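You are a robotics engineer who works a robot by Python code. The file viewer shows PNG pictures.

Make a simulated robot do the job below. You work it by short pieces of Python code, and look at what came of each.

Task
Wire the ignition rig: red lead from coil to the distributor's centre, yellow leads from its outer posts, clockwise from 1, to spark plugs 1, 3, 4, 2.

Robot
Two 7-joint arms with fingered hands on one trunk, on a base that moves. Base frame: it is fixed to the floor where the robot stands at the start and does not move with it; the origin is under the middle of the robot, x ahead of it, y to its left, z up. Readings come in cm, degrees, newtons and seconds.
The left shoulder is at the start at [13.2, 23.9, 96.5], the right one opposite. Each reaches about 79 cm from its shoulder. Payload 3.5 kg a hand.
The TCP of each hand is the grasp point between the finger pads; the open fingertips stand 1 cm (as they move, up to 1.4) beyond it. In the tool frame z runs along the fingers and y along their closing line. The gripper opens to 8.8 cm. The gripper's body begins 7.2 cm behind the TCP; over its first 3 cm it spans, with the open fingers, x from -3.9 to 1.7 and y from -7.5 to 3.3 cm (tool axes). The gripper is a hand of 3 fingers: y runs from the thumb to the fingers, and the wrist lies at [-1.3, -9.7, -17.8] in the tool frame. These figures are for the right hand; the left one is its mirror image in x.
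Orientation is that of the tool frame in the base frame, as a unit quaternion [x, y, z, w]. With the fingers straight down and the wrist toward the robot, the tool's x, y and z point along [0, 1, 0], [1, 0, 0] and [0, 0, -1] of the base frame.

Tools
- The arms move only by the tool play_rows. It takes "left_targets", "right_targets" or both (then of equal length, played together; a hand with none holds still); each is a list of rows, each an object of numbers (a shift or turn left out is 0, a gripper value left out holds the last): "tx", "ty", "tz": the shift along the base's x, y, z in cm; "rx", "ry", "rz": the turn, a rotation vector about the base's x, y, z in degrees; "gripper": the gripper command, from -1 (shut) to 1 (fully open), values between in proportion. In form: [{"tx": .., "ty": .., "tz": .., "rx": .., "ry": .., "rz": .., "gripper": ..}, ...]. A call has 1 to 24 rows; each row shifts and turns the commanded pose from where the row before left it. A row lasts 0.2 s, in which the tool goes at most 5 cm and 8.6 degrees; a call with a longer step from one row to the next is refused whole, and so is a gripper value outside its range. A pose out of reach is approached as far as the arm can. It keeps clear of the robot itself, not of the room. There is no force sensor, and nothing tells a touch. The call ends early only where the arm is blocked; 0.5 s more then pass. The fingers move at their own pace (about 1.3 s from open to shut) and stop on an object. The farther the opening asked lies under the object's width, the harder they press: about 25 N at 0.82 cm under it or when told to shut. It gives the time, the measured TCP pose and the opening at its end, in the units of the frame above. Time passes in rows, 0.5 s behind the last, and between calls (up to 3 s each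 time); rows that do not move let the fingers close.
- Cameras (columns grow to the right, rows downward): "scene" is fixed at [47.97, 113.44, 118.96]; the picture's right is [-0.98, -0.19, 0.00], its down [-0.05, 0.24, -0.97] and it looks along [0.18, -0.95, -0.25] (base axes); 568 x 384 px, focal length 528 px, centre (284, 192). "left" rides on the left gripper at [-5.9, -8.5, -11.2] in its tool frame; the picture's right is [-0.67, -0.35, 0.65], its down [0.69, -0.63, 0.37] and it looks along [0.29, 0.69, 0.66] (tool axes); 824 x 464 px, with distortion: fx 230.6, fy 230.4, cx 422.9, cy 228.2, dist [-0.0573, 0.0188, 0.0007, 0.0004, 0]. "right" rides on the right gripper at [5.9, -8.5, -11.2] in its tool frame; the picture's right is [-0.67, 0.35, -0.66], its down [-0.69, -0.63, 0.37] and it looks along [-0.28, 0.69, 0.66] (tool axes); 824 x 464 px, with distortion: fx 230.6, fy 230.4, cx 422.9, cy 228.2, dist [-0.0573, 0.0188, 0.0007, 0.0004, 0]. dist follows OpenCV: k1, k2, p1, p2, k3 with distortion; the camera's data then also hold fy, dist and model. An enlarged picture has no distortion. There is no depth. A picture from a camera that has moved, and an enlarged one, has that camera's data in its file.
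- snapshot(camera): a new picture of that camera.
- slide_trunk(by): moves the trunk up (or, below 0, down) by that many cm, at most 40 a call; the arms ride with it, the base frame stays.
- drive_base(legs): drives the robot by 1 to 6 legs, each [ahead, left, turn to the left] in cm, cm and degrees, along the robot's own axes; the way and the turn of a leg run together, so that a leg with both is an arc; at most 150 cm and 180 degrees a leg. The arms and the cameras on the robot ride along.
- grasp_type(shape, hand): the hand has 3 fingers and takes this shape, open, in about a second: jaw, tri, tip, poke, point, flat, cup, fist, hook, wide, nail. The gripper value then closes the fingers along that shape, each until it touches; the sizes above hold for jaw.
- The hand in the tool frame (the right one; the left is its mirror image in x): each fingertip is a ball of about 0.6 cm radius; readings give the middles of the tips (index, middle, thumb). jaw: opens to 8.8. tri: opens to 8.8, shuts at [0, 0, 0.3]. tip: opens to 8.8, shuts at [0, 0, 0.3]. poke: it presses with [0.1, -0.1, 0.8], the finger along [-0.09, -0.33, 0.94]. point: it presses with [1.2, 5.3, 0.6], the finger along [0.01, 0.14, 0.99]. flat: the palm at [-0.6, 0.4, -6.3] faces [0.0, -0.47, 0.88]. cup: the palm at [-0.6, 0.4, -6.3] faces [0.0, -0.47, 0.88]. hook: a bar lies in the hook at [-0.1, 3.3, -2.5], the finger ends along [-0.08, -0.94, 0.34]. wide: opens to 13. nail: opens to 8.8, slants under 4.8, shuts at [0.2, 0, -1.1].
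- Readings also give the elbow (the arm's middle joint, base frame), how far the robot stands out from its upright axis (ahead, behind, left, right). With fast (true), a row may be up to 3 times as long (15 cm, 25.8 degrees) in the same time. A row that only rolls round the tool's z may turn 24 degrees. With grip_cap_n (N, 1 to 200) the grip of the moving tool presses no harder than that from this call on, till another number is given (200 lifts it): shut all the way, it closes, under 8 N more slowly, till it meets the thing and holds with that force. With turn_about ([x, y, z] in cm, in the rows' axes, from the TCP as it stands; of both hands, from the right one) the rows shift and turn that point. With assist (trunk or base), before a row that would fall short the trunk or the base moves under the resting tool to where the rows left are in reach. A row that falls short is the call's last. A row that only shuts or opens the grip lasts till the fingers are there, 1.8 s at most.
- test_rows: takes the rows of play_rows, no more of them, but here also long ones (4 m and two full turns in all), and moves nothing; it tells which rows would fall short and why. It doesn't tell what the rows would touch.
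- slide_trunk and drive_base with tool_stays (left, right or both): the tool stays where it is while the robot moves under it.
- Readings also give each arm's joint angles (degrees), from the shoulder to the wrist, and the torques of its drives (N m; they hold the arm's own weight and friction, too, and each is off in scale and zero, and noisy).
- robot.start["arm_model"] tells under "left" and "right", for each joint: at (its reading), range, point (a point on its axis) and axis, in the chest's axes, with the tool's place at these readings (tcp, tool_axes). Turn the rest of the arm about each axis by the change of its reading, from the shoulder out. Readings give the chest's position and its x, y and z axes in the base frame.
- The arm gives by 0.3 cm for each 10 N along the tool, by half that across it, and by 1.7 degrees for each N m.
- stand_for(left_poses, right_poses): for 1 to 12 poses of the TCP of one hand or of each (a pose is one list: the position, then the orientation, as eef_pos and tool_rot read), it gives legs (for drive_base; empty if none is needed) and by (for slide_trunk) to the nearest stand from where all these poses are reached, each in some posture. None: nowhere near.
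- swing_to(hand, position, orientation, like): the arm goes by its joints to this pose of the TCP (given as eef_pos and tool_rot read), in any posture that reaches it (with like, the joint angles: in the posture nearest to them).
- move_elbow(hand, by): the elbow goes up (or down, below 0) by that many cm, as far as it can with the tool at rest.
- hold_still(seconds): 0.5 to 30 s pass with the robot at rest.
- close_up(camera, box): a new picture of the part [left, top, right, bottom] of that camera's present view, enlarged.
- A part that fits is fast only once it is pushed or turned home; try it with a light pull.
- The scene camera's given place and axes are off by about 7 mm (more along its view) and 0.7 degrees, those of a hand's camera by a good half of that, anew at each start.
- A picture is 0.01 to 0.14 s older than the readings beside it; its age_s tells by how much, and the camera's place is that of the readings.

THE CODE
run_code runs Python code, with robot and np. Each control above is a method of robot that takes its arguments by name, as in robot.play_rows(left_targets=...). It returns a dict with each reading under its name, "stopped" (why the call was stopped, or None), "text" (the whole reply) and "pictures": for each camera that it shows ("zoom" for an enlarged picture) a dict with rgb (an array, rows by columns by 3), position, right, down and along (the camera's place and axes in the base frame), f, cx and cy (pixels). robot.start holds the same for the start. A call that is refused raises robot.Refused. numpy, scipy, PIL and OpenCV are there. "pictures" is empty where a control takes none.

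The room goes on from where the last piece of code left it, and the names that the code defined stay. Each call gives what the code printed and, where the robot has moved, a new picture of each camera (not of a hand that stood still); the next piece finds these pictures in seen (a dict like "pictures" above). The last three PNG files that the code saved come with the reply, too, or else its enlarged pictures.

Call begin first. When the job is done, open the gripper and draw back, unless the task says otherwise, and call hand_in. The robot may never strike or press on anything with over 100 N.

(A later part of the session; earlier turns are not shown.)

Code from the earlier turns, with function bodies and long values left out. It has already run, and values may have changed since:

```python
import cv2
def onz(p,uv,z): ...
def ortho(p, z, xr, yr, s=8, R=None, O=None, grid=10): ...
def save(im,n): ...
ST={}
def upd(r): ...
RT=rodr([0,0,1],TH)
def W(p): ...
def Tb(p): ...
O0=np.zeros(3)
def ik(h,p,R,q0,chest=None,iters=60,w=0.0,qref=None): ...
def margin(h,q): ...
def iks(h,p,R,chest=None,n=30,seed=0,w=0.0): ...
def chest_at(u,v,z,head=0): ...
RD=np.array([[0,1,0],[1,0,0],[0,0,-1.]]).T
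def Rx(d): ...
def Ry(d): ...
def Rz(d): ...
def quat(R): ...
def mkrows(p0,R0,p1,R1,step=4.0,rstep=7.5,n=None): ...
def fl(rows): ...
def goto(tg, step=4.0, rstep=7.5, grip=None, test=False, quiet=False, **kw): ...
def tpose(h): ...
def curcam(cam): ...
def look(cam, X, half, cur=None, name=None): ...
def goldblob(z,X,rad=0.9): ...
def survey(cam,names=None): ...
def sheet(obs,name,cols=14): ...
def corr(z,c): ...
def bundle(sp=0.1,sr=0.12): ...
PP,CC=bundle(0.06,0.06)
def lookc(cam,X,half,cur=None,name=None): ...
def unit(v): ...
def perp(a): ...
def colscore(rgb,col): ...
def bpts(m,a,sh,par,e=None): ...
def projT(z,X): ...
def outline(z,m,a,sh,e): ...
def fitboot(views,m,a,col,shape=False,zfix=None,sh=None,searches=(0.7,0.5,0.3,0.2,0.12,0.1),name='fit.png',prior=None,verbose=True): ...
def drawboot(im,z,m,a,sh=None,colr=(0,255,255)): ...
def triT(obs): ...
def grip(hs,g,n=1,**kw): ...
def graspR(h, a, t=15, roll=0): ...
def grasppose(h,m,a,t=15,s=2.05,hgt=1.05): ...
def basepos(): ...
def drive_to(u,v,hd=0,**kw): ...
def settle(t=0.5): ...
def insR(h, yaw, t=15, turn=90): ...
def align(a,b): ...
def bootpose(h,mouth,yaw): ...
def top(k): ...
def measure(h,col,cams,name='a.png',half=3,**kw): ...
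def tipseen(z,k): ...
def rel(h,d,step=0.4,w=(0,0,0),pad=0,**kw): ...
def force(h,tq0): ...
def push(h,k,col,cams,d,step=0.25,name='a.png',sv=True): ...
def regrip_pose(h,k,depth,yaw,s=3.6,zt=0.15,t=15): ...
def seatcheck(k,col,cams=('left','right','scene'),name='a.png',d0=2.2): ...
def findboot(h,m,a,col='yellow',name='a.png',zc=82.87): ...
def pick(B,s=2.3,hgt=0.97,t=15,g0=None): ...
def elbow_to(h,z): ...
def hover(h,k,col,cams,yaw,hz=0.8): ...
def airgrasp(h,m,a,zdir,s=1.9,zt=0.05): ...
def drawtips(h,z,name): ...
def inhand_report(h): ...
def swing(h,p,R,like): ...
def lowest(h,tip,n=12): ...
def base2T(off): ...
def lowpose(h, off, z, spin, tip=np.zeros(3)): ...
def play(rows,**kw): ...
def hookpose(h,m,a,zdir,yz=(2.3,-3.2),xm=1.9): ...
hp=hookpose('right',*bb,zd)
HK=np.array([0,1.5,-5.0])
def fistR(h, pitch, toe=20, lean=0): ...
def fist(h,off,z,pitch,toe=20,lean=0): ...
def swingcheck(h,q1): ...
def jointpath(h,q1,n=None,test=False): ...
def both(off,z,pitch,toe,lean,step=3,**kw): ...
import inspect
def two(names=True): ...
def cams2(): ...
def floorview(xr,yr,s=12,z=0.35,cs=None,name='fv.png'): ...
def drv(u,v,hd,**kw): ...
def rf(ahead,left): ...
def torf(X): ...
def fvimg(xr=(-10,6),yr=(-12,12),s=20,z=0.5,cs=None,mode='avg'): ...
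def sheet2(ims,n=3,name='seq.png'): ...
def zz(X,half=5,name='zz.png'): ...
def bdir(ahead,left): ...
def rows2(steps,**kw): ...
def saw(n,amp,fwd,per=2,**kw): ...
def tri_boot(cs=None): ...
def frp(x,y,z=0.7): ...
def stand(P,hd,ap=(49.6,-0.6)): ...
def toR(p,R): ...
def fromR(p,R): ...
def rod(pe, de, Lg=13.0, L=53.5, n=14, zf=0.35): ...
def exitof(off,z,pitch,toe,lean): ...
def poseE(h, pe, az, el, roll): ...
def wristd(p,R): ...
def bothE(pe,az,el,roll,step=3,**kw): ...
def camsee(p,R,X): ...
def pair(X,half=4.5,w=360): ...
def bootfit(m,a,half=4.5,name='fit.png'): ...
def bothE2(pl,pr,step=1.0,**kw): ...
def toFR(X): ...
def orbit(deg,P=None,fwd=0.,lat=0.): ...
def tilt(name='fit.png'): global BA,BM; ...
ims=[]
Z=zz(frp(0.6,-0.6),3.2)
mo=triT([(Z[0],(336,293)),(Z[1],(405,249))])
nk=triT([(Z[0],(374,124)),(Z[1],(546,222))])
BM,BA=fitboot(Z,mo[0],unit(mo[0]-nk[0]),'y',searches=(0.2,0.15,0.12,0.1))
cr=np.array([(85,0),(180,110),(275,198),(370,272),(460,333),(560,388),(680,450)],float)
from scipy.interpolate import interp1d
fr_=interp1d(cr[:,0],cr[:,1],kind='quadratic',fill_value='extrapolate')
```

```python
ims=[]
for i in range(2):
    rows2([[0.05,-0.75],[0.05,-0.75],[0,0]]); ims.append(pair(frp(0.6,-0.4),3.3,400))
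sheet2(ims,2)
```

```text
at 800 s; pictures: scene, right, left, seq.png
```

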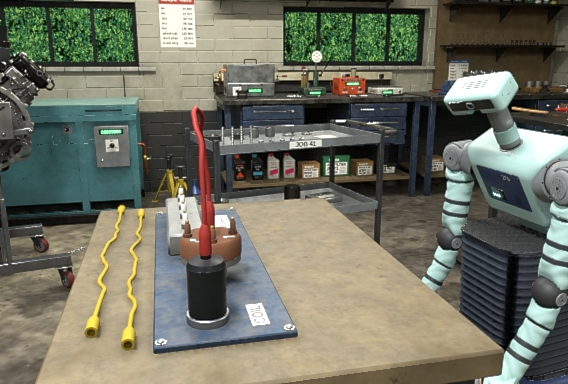

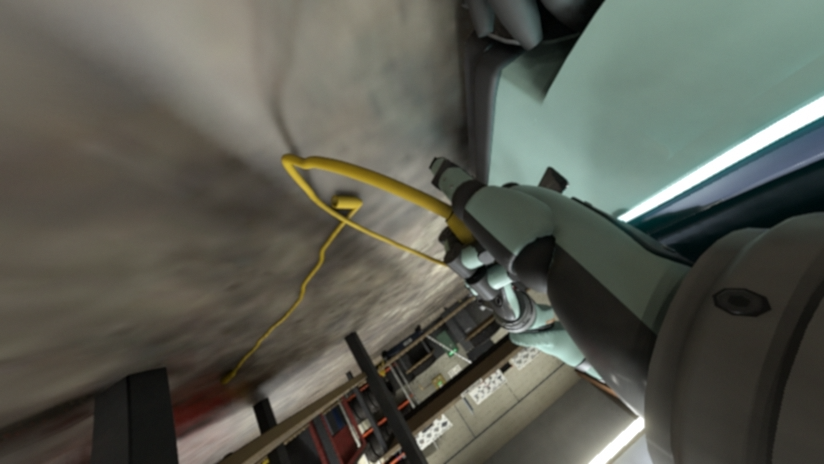

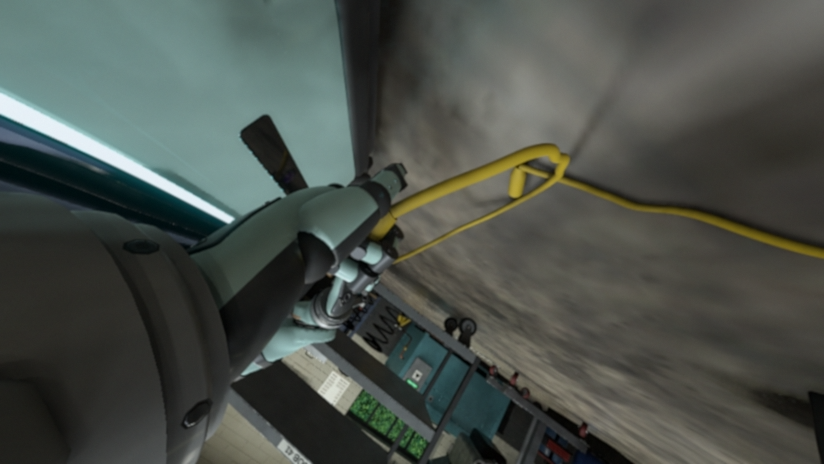

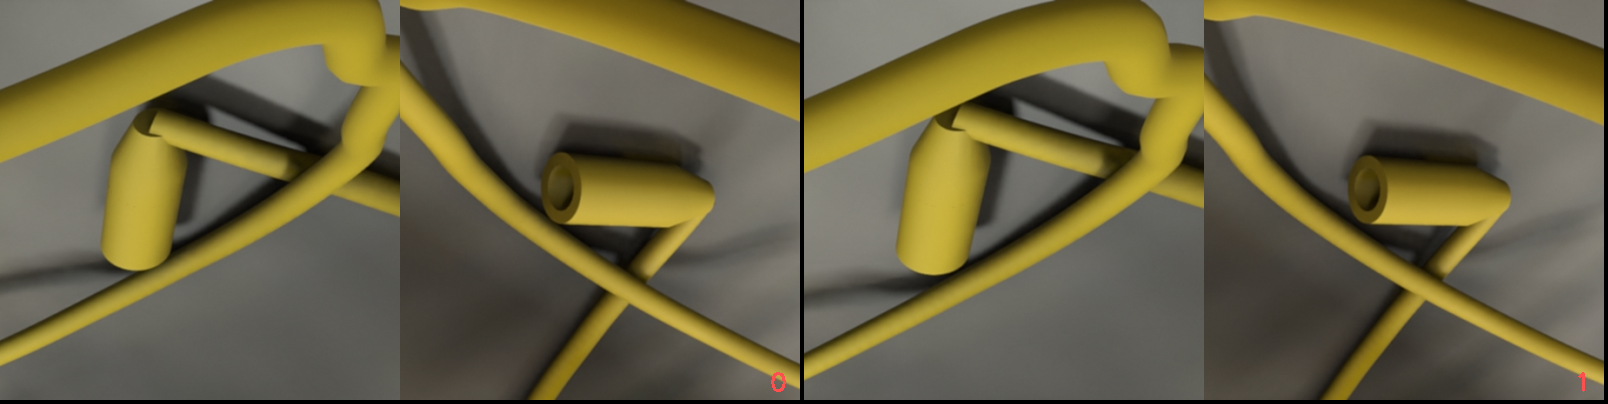

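```python
r=bothE([33,13,21],70,-48,15,step=1.5,quiet=True)
r=bothE([34,14,24],40,-33,15,quiet=True)
r=bothE([38,14,26],10,-10,5,quiet=True)
settle(0.5)
upd(robot.drive_base(legs=[[-12,0,0]])); settle(0.5)
save(fvimg((-10,60),(-15,45),s=11,z=0.5),'fv.png')
print(HK); print(hp)
import dis
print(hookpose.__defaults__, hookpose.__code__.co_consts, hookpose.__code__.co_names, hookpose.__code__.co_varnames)
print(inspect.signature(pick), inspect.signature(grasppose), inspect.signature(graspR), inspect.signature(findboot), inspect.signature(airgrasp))
```

```text
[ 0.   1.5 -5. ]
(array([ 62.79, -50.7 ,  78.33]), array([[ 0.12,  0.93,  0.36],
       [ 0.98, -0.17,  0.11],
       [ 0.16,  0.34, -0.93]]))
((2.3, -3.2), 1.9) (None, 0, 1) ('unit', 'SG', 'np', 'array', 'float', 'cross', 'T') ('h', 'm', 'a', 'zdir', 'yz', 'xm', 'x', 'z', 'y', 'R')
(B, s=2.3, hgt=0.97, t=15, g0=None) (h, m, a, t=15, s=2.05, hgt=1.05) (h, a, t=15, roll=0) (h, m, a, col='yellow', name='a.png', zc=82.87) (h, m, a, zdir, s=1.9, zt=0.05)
at 807 s; pictures: scene, right, left, fv.png
```

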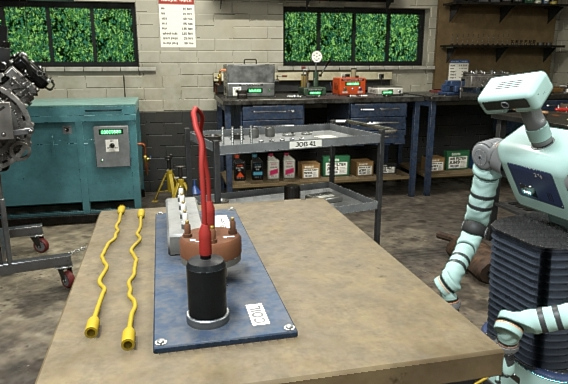

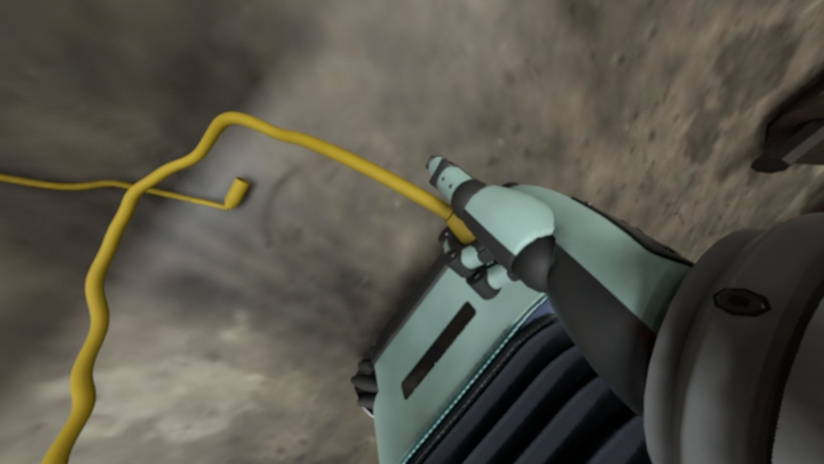

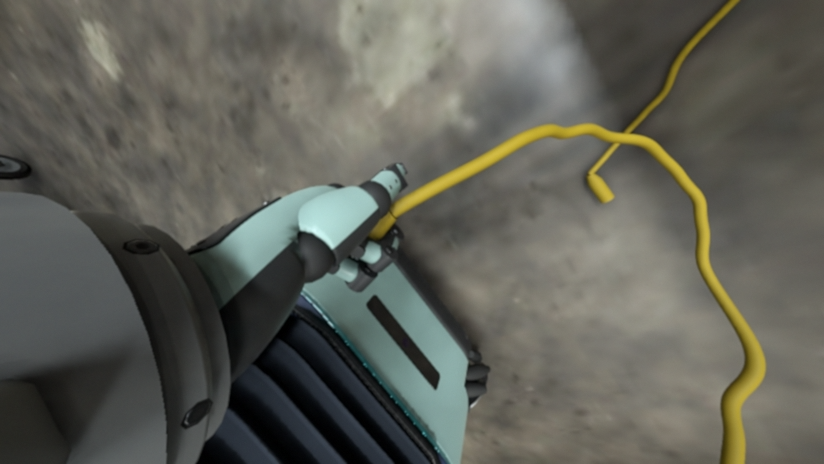

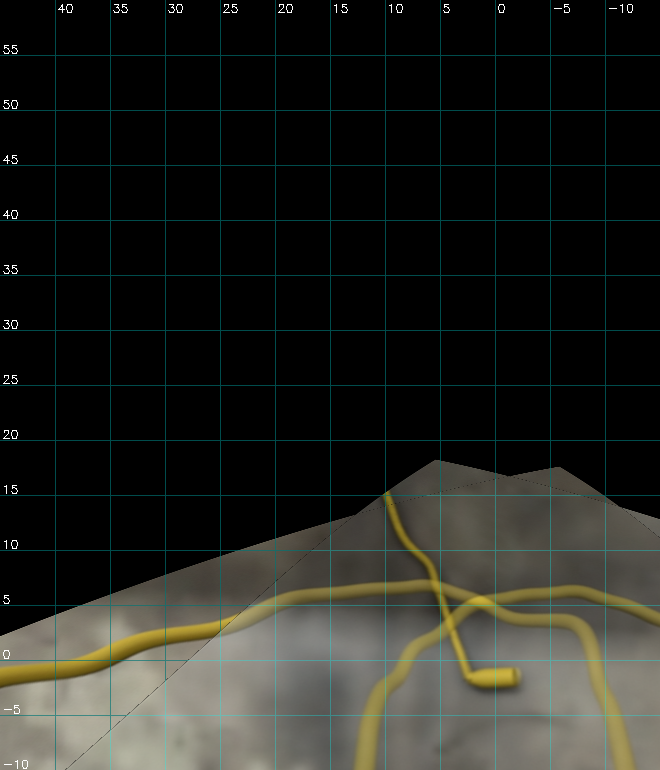

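```python
for z in [1.0,4.0]:
    try:
        r=robot.stand_for(right_poses=[list(map(float,W(np.array([10,-50,z]))))+[0.7071,0.7071,0,0]]); print(z,r['text'][:200])
    except Exception as e: print(e)
r=robot.slide_trunk(by=36); upd(r); print(r['stopped'],r['trunk travel left (down, up)'],r['chest position'])
for h in ['left','right']: print(h,np.round(toR(*tpose(h))[0],1),ST[h+'_joint angles'],ST[h+'_elbow'])
r=bothE([42,14,90],5,0,5,test=True,quiet=True)
```

```text
1.0 legs: None
by: None
4.0 legs: None
by: None
None [-23.6, 21.9] [-15.83, -65.89, 115.96]
left [35.6  8.7 47.8] [30.3, 4.1, -38.0, 30.3, 56.8, -59.2, 132.8] [-10.54, -37.01, 88.46]
right [35.7 -9.1 47.7] [29.5, 4.3, -35.7, 31.1, 55.1, -59.9, 132.4] [10.72, -77.62, 88.21]
left hand would fall short: row 11, 12, 13, 14 (row 11: the arm would meet the robot's body; short by 2.9 cm and 1.0 degrees; another posture of the arm reaches the last pose; with assist the robot looks for a place from which the rows are in reach)
right hand would fall short: row 11, 12, 13, 14 (row 11: the arm would meet the robot's body; short by 2.9 cm and 1.0 degrees; another posture of the arm reaches the last pose; with assist the robot looks for a place from which the rows are in reach)
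left fingertips at the last pose, as now bent (base frame): [[12.6, -36.2, 91.7], [11.2, -36.8, 91.8], [13.7, -33.0, 87.0]]
right fingertips at the last pose, as now bent (base frame): [[24.6, -58.9, 91.8], [23.3, -59.7, 92.0], [28.3, -59.4, 87.1]]
at 810 s; pictures: scene, right, left
```

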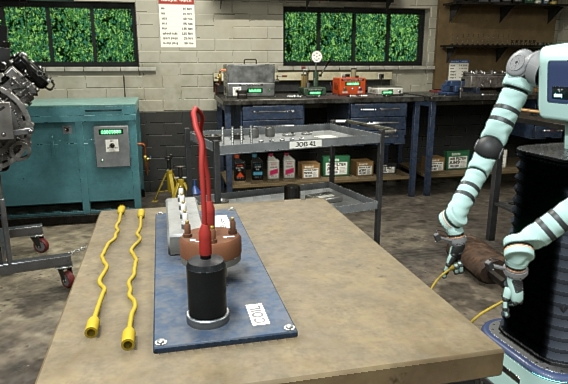

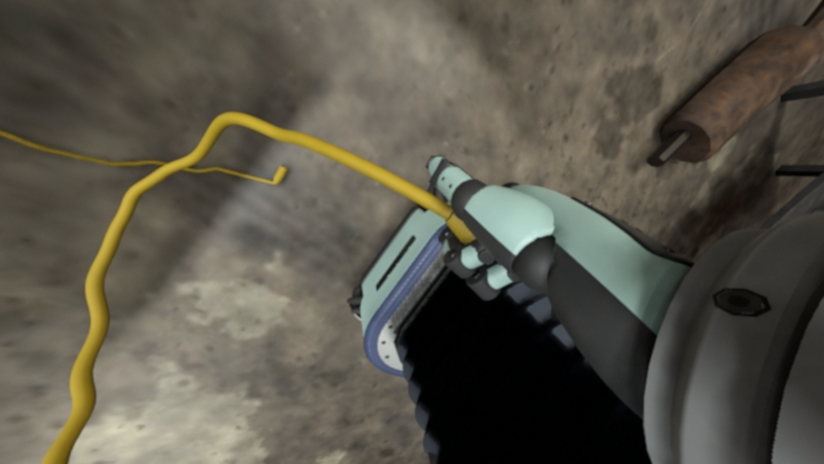

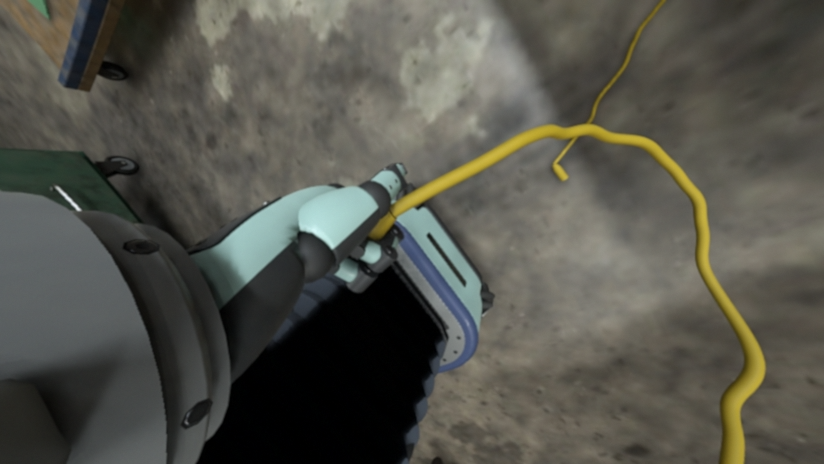

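```python
for pe,az,el,roll in [([52,14,90],5,0,25),([55,14,90],0,8,35),([50,14,90],0,10,45)]:
    print(pe,az,el,roll); r=bothE(pe,az,el,roll,test=True,quiet=True)
```

```text
[52, 14, 90] 5 0 25
every row is in reach
left fingertips at the last pose, as now bent (base frame): [[21.2, -31.0, 92.0], [19.7, -31.6, 92.0], [23.2, -29.2, 86.8]]
right fingertips at the last pose, as now bent (base frame): [[33.7, -54.7, 91.9], [32.4, -55.6, 92.1], [36.8, -53.7, 86.9]]
[55, 14, 90] 0 8 35
every row is in reach
left fingertips at the last pose, as now bent (base frame): [[23.3, -29.4, 91.7], [21.8, -29.8, 91.5], [26.5, -28.2, 87.0]]
right fingertips at the last pose, as now bent (base frame): [[36.4, -54.0, 91.7], [35.2, -55.0, 91.5], [39.6, -51.6, 87.2]]
[50, 14, 90] 0 10 45
every row is in reach
left fingertips at the last pose, as now bent (base frame): [[18.6, -31.4, 91.7], [17.2, -31.8, 91.3], [22.4, -31.0, 87.2]]
right fingertips at the last pose, as now bent (base frame): [[32.1, -56.6, 91.6], [30.9, -57.6, 91.4], [35.0, -53.4, 87.4]]
at 811 s; pictures: scene
```

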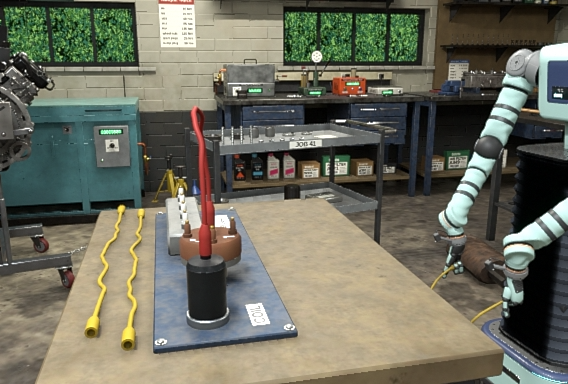

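```python
r=bothE([54,14,70],0,5,25,quiet=True); r=bothE([54,14,95],0,12,35)
drv(-40,8,0); drv(-12,8,0); settle(0.5)
for h in ['left','right']: print(h,np.round(tpose(h)[0],1),ST[h+'_joint angles'],np.round(Tb(np.array(ST[h+'_elbow'])),0))
```

```text
left at [  8.58 -41.57  94.62] err [-0.11 -0.1  -0.08] rot err 0.37 q [  41.   36.  -19.  101.  104. -100.  158.] elb [-20. -14.  97.] w 0.0
right at [  9.96 -58.85  94.9 ] err [-0.11  0.14  0.2 ] rot err 0.22 q [  40.   34.  -17.  102.  103. -103.  159.] elb [-14. -89.  96.] w 0.01
base [-40.6   7.8   0.6] None
base [-11.    8.4  -0.1] None
left [40.4 16.8 94.7] [41.2, 35.8, -19.2, 101.2, 103.9, -99.9, 158.4] [14. 46. 97.]
right [40.4 -0.9 94.9] [40.2, 34.3, -16.8, 101.8, 103.4, -102.6, 159.4] [ 13. -30.  96.]
at 823 s; pictures: scene, right, left
```

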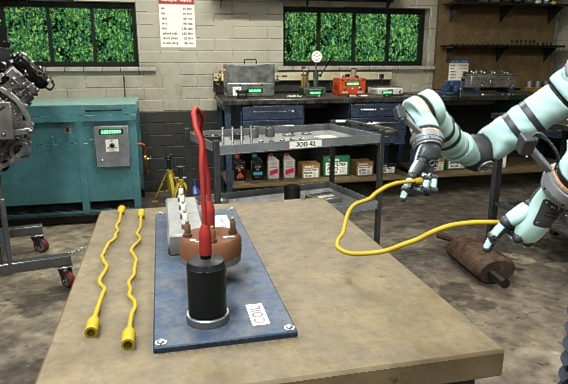

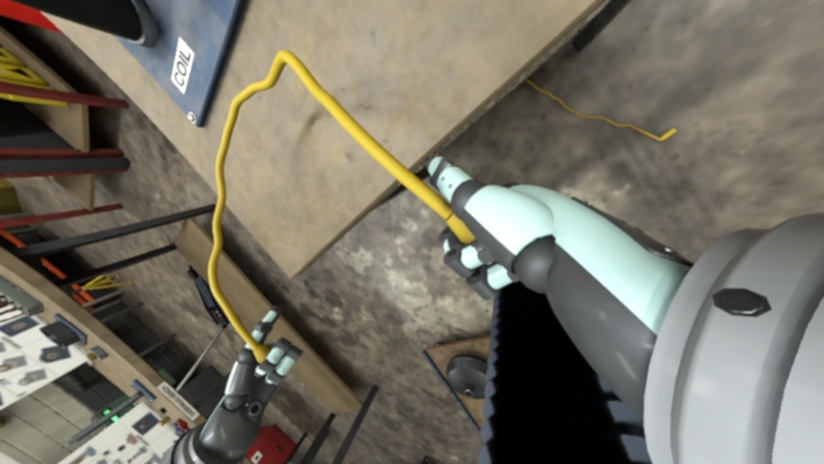

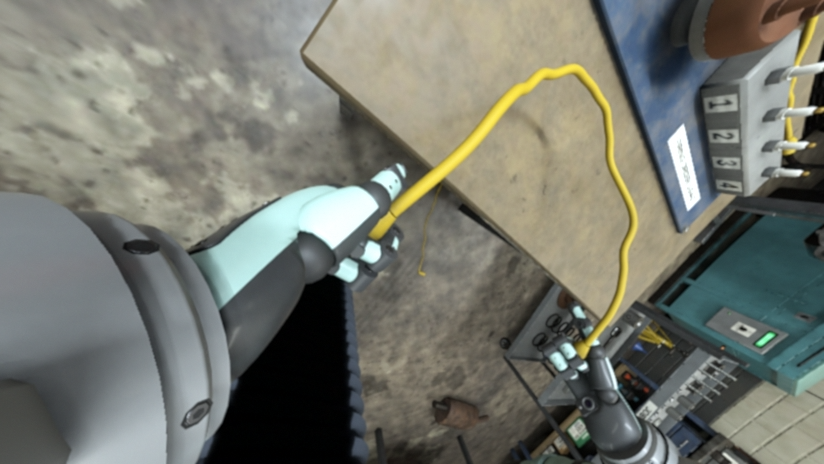

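```python
def poseT(h,ex,az,el,roll):
    # table-frame fist pose: exit point ex (table), exit azimuth az (table deg), elevation, roll (wrist outward +)
    p,R=poseE(h,[0,0,0],0,el,roll); M=Rz(az); return np.array(ex,float)+M@p, M@R
tg={'left':poseT('left',[44.0,19,88],0,5,25),'right':poseT('right',[44.0,-3,88],0,5,8)}
r=goto(tg,step=2.5)
tg={'left':poseT('left',[44.0,19,83.2],0,0,20),'right':poseT('right',[44.0,-3,83.2],0,0,5)}
r=goto(tg,step=1.2); settle(0.5)
def tview(xr,yr,s=14,z=82.6,name='tv.png'):
    cs=cams2(); ims=[np.array(ortho(cs[c],z,xr,yr,s,R=RT,O=O0,grid=5)) for c in ['left','right']]; save(np.hstack(ims),name)
tview((35,80),(-20,35),11)
```

```text
left at [41.27 13.91 87.08] err [-0.1   0.09 -0.04] rot err 0.11 q [  46.   30.  -30.   91.   96. -101.  163.] elb [16. 43. 97.] w 0.0
right at [41.38  1.87 85.64] err [-0.12  0.1  -0.  ] rot err 0.18 q [ 75.  45. -75.  91. 102. -78. 172.] elb [ 23. -28. 110.] w 0.01
left at [41.39 13.77 82.2 ] err [ 0.09 -0.13  0.1 ] rot err 0.42 q [  46.   27.  -33.   83.   93. -103.  162.] elb [16. 41. 96.] w 0.0
right at [41.38  1.72 80.89] err [0.08 0.08 0.07] rot err 0.09 q [ 73.  40. -78.  82. 105. -80. 169.] elb [ 23. -26. 108.] w 0.01
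at 827 s; pictures: scene, right, left, tv.png
```

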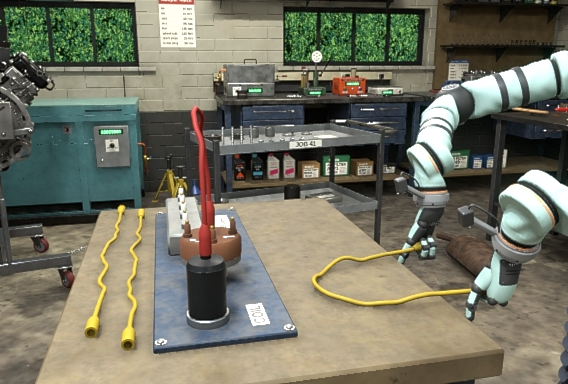

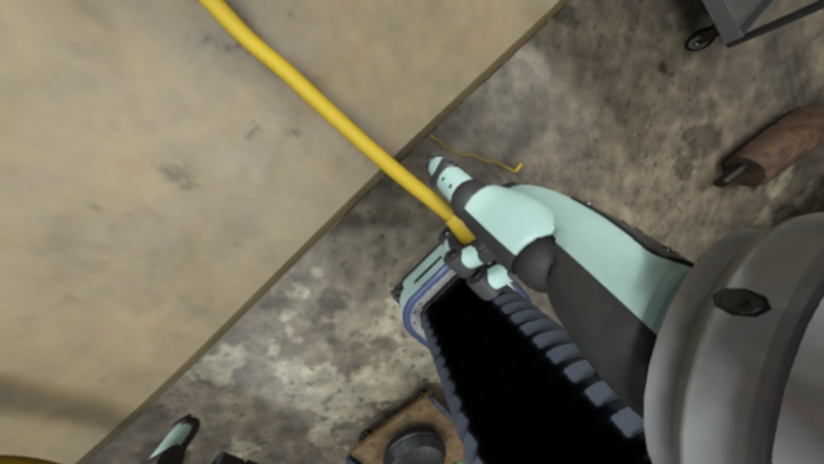

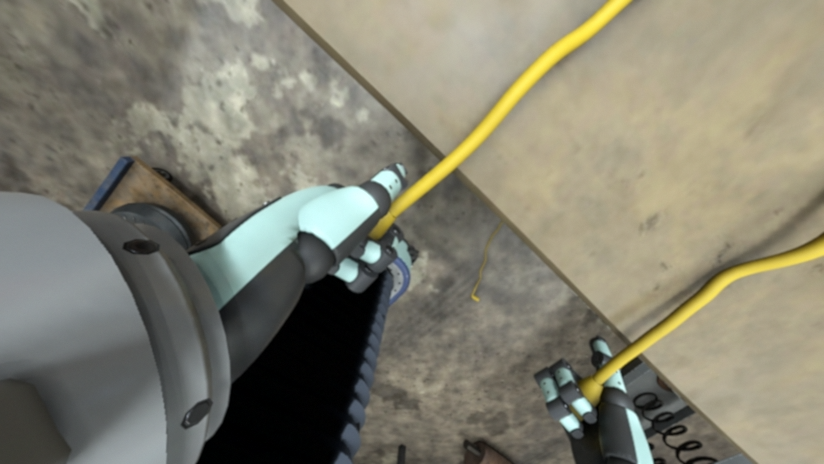

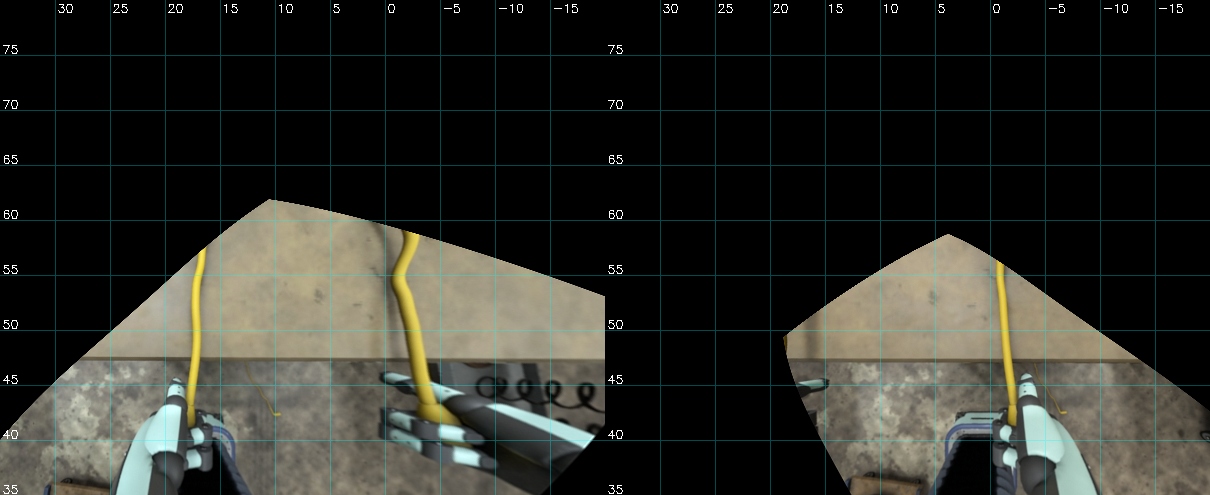

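```python
cs=cams2()
ex=triT([(cs['right'],(452,218)),(cs['left'],(598,381))]); print(ex)
p,R=tpose('right'); print(R.T@(ex[0]-p))
Z=zz(ex[0]-[1,0,0],5)
```

```text
(array([43.7 , -1.92, 83.84]), array([0.13, 0.13]))
[ 2.33  0.44 -4.67]
at 827 s; pictures: zz.png
```

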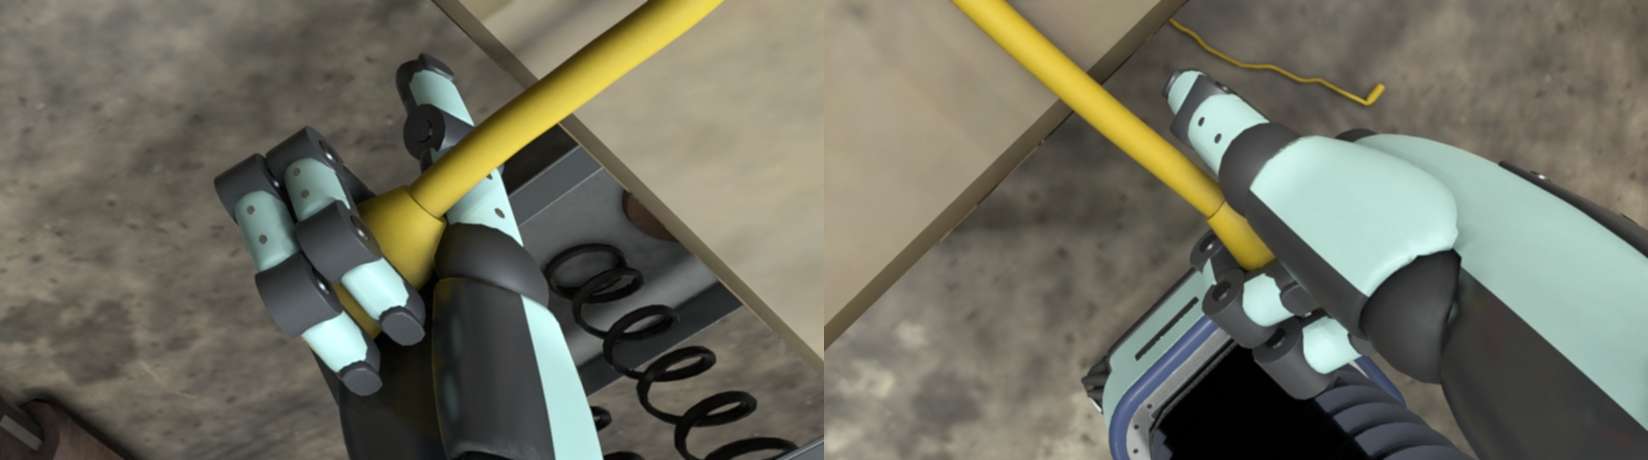

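```python
tg={'left':poseT('left',[44.0,19,82.1],0,0,20),'right':poseT('right',[44.0,-3,82.0],0,0,5)}
r=goto(tg,step=0.6,quiet=True)
r=grip(['left'],1,3); settle(1.5)
print(ST['left_fingertips'],ST['left_gripper_width'])
Z=zz([43,17.5,82.6],7)
```

```text
[[-0.71, 2.77, -1.44], [0.88, 3.1, -0.89], [-4.2, 4.0, -3.52]] 3.98
at 831 s; pictures: scene, right, left, zz.png
```

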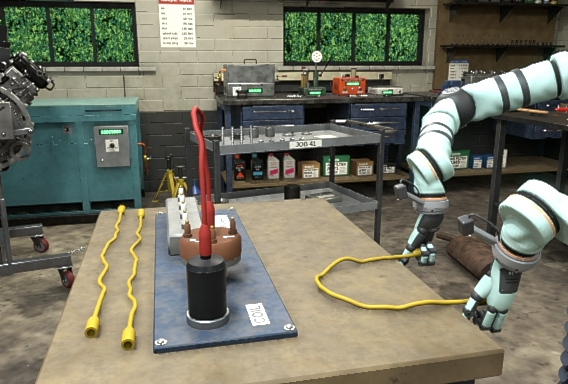

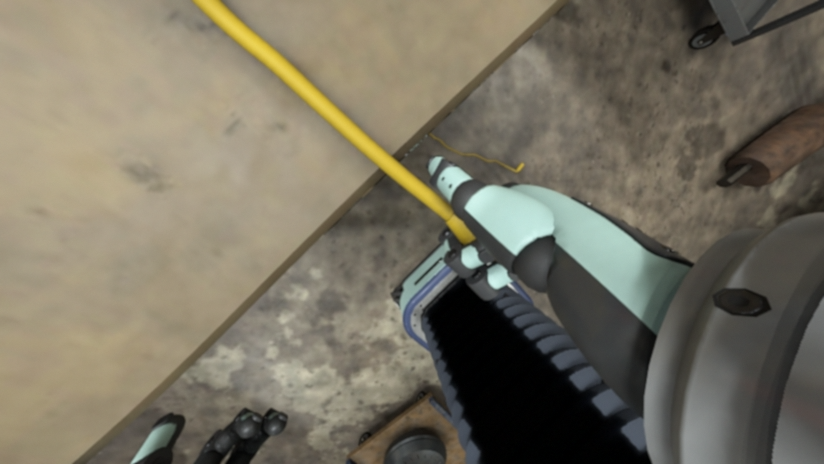

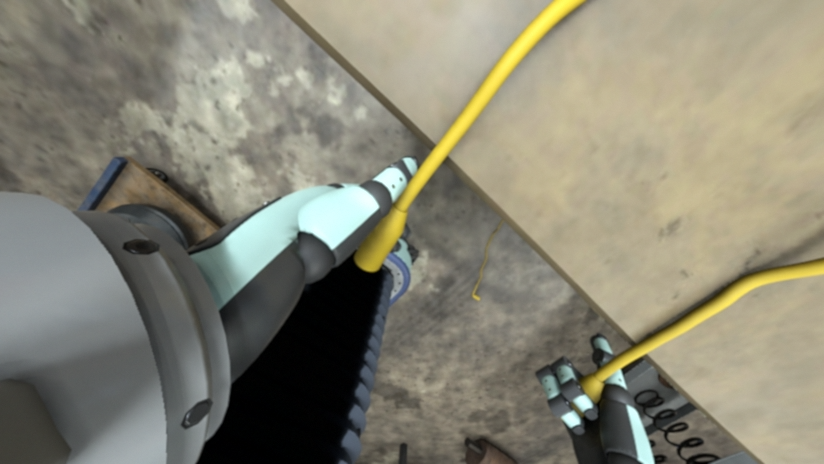

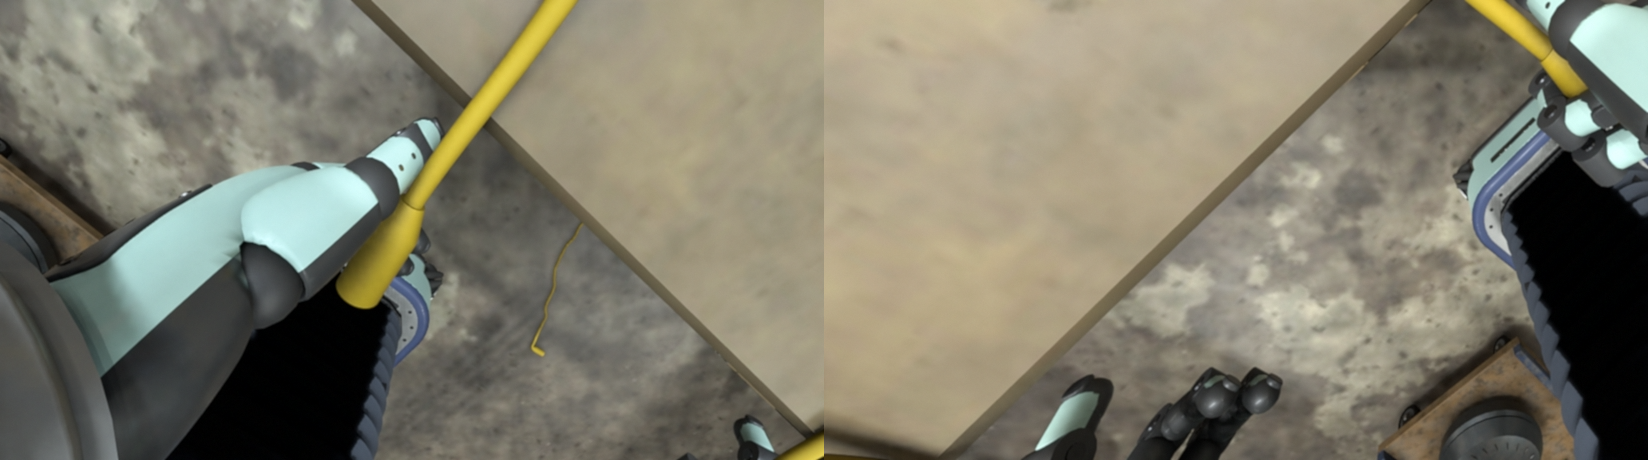

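```python
r=rel('left',[0,2.5,0],step=0.6); r=rel('left',[-7,2.0,0],step=1.2)
p,R=tpose('left')
r=goto({'left':(p+[0,4,13],R)},step=3,quiet=True)
upd(robot.grasp_type(shape='jaw',hand='left'))
r=grip(['left'],-0.9,3,grip_cap_n=8); settle(0.8)
print(ST['left_fingertips'],ST['left_gripper_width'],ST['right_fingertips'])
print(np.round(RD,2)); print(np.round(graspR('left',np.array([-1.,0,0]),15),2))
```

```text
[[-0.47, 0.82, 0.28], [0.89, 0.92, 0.4], [0.03, -0.9, 0.32]] 0.43 [[0.61, -0.64, -5.29], [-0.85, -0.49, -5.68], [3.3, 4.39, -3.77]]
[[ 0.  1.  0.]
 [ 1.  0.  0.]
 [ 0.  0. -1.]]
[[-0.97  0.   -0.26]
 [ 0.    1.    0.  ]
 [ 0.26  0.   -0.97]]
at 840 s; pictures: scene, left
```

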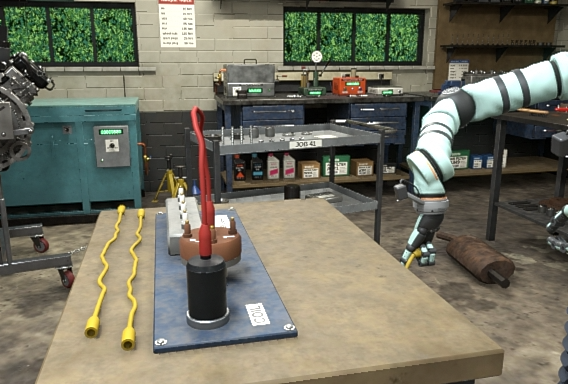

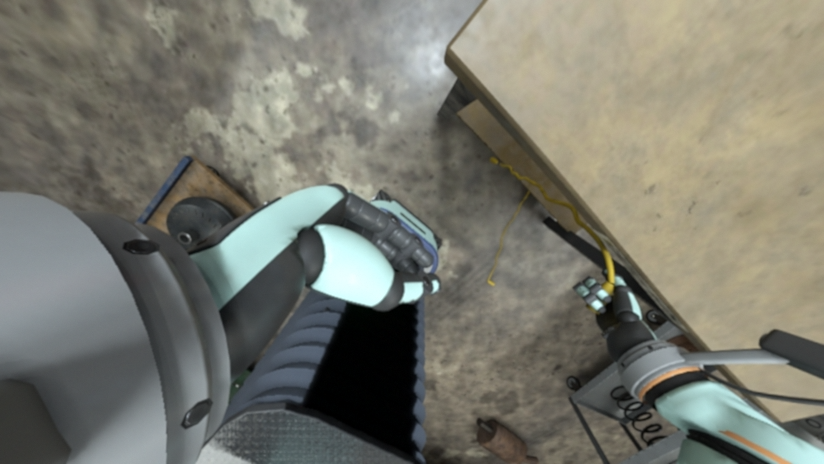

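```python
EX=np.array([2.33,0.44,-4.67])
def poseE(h,pe,az,el,roll):
    a,e=np.radians(az),np.radians(el); x=np.array([np.cos(e)*np.cos(a),-np.cos(e)*np.sin(a),np.sin(e)])
    n=unit(np.array([0,0,1.])-x*x[2]); s=np.cross(x,n)
    wdir=n*np.cos(np.radians(roll))+s*np.sin(np.radians(roll))
    wt=unit(np.array([0,-11.2,-12.8])); t2=np.cross([1,0,0],wt)
    R=np.c_[x,wdir,np.cross(x,wdir)]@np.c_[[1,0,0],wt,t2].T
    p=np.array(pe)-R@EX
    if h=='left':
        M=np.diag([1,-1,1.]); p=M@p; R=M@R@np.diag([-1,1,1.])
    return p,R
upd(robot.drive_base(legs=[[-22,0,0]])); print(basepos())
def fistRF(h,ex,az,el,roll):
    # robot-frame exit point, exit azimuth (left positive)
    p,R=poseE(h,[0,0,0],0,el,roll); M=Rz(az); return fromR(np.array(ex,float)+M@p,M@R)
r=goto({'right':fistRF('right',[54,-14,100],40,0,-25)},test=True,quiet=True)
r=goto({'right':fistRF('right',[54,-14,100],40,0,-25)})
r=goto({'right':fistRF('right',[56,-14,126],80,0,-75)},test=True,quiet=True)
```

```text
(np.float64(-33.19015102589926), np.float64(8.357731443280425), 0.10000000000000142)
every row is in reach
right fingertips at the last pose, as now bent (base frame): [[20.1, 2.1, 100.8], [19.7, 0.8, 101.2], [25.2, 2.6, 97.9]]
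right at [18.27 -5.58 95.48] err [ 0.33  0.15 -0.16] rot err 0.13 q [  95.   51.  -84.  100.  112. -109.  154.] elb [  1. -28. 120.] w 0.01
every row is in reach
right fingertips at the last pose, as now bent (base frame): [[22.5, 1.8, 126.0], [22.6, 0.5, 126.4], [26.7, 5.7, 127.5]]
at 847 s; pictures: scene, right, left
```

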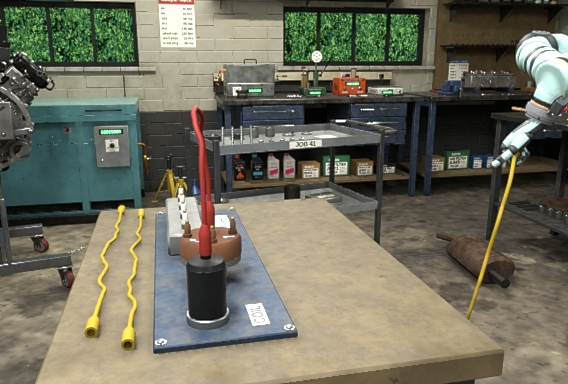

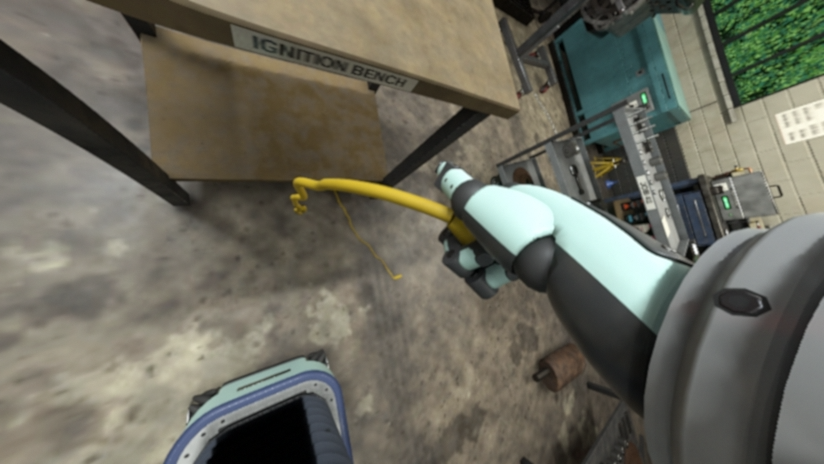

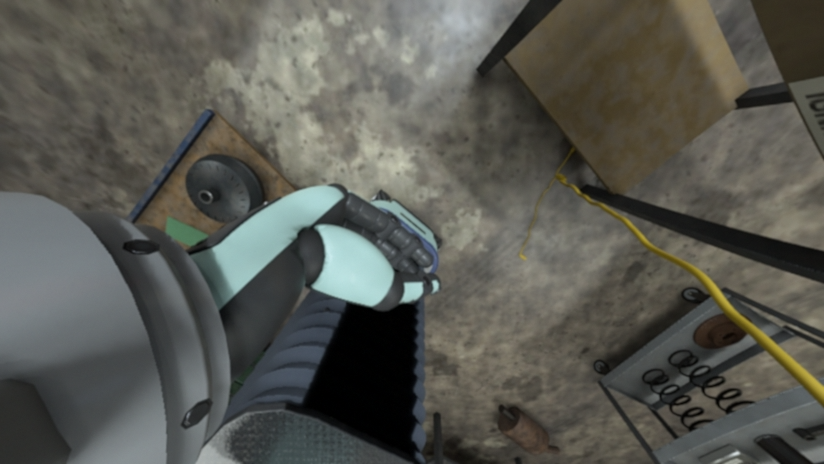

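```python
r=goto({'right':fistRF('right',[56,-14,130],80,0,-75)})
upd(robot.grasp_type(shape='hook',hand='left'))
def upfist(h,ex,waz,tiltd=0):
    # exit straight up, wrist towards robot-frame azimuth waz
    sx=1 if h=='right' else -1
    x=np.array([0,0,1.])*sx; w=np.array([np.cos(np.radians(waz)),np.sin(np.radians(waz)),0])
    wt=unit(np.array([0,-11.2,-12.8])); R=np.c_[x,w,np.cross(x,w)]@np.c_[[1,0,0],wt,np.cross([1,0,0],wt)].T
    return fromR(np.array(ex,float)-R@(EX*[sx,1,1]),R)
r=goto({'left':upfist('left',[50,12,78],150)},test=True,quiet=True)
if 'every row' in r['text']: r=goto({'left':upfist('left',[50,12,78],150)})
settle(2.0)
```

```text
right at [ 24.61  -8.27 125.88] err [-0.02 -0.05  0.  ] rot err 0.07 q [ 108.   66.  -66.  111.   79. -105.  111.] elb [ -4. -33. 129.] w 0.01
every row is in reach
left fingertips at the last pose, as now bent (base frame): [[11.2, 24.7, 76.1], [11.8, 24.4, 74.6], [10.6, 27.1, 79.5]]
left at [17.81 15.73 75.44] err [-0.08 -0.15 -0.23] rot err 0.37 q [ 18.  21. -36.  69.   7.  28.  93.] elb [-20.  41.  88.] w 3.99
at 859 s; pictures: scene, right, left
```

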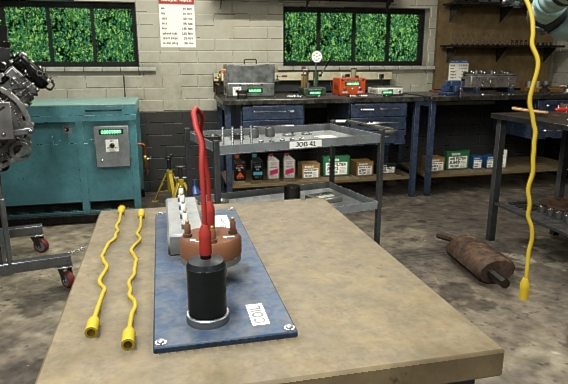

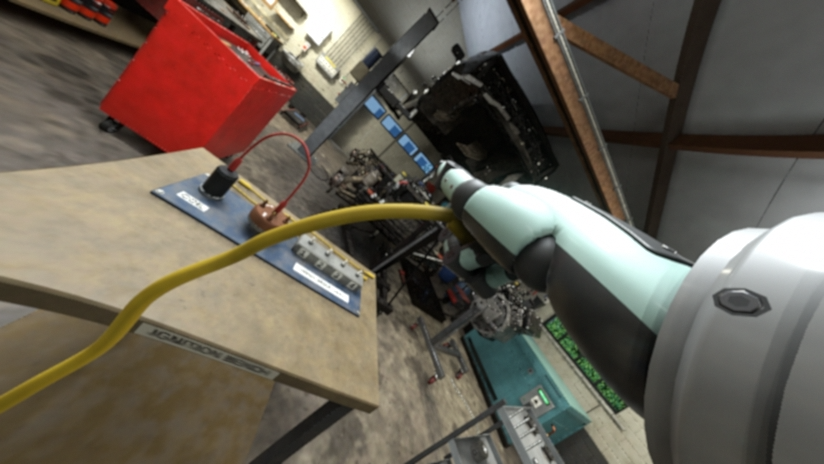

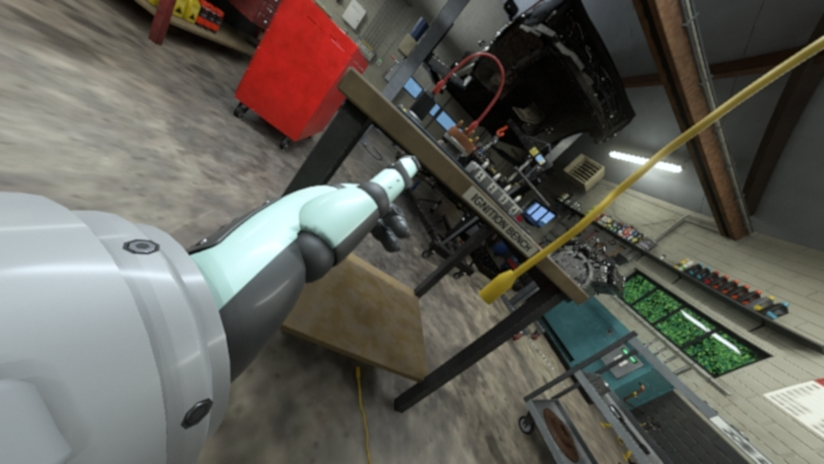

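```python
settle(12)
cl=corr(curcam('left'),CC['left']); sc=corr(curcam('scene'),CC['scene'])
def yblob(c,uv,rad=25):
    im=c['rgb'].astype(float); m=(im[...,0]>1.6*im[...,2]+20)&(im[...,1]>1.4*im[...,2]+15)&(im[...,0]>90)
    d=cv2.distanceTransform(m.astype(np.uint8),cv2.DIST_L2,5); yy,xx=np.mgrid[:m.shape[0],:m.shape[1]]
    d=d*((xx-uv[0])**2+(yy-uv[1])**2<rad**2); w=d>0.75*d.max(); return np.array([xx[w].mean(),yy[w].mean()])
X=triT([(cl,yblob(cl,(497,287),45)),(sc,yblob(sc,(524,290),22))]); print(X)
Z=[lookc('left',X[0],4),lookc('scene',X[0],5)]
bm,ba=fitboot(Z,X[0]-[0,0,1.6],np.array([0,0,-1.]),'y',searches=(1.0,0.7,0.5,0.3,0.2,0.12))
```

```text
(array([24.85,  2.47, 75.98]), array([0.04, 0.04]))
mouth [24.71  2.42 74.03] axis [0.001, -0.038, -0.999] n [81, 81] med 0.016 sd [0.005, 0.006, 0.004, 0.003, 0.003]
at 874 s; pictures: scene, fit.png
```

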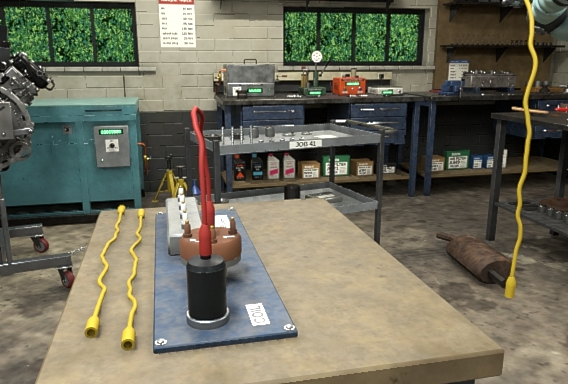

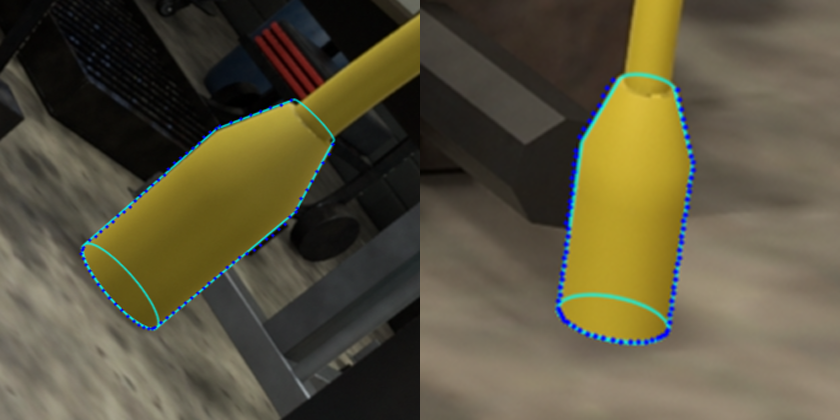

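```python
p,R=tpose('left')
def hookat(h,m,R,yz=(1.2,-4.0),xm=1.9):
    sx=1 if h=='right' else -1
    return np.array(m)-R@np.array([-sx*xm,yz[0],yz[1]]),R
_,Rh=upfist('left',[0,0,0],140)
r=goto({'left':hookat('left',bm,Rh,(-4.5,-1.3))},quiet=True); settle(0.5)
Z=[lookc('left',bm+[0,0,2],4),lookc('scene',bm+[0,0,2],5)]
bm,ba=fitboot(Z,bm,ba,'y',searches=(1.0,0.7,0.5,0.3,0.2,0.12))
r=goto({'left':hookat('left',bm,Rh,(1.1,-3.9))},step=1.0); settle(0.5)
z=lookc('left',bm+[0,0,2],5,name='z1.png'); z=lookc('scene',bm+[0,0,2],8,name='z2.png')
```

```text
!! ['left hand out of reach, approached as far as the arm can: row 4 (row 4: the arm is stretched; short by 0.9 cm and 1.0 degrees)']
STOPPED short
mouth [24.85  2.63 73.92] axis [-0.015, -0.015, -1.0] n [78, 42] med 0.015 sd [0.006, 0.009, 0.006, 0.005, 0.004] 
!! ['left hand out of reach, approached as far as the arm can: row 5 (row 5: the arm is stretched; short by 1.1 cm and 0.0 degrees)']
STOPPED short
left at [25.21  1.78 76.04] err [0.84 3.17 0.22] rot err 1.05 q [ 51.  -4. -43.  12.  -2.  50.  97.] elb [-7. 25. 95.] w 3.99
at 878 s; pictures: scene, left, fit.png, z1.png, z2.png
```

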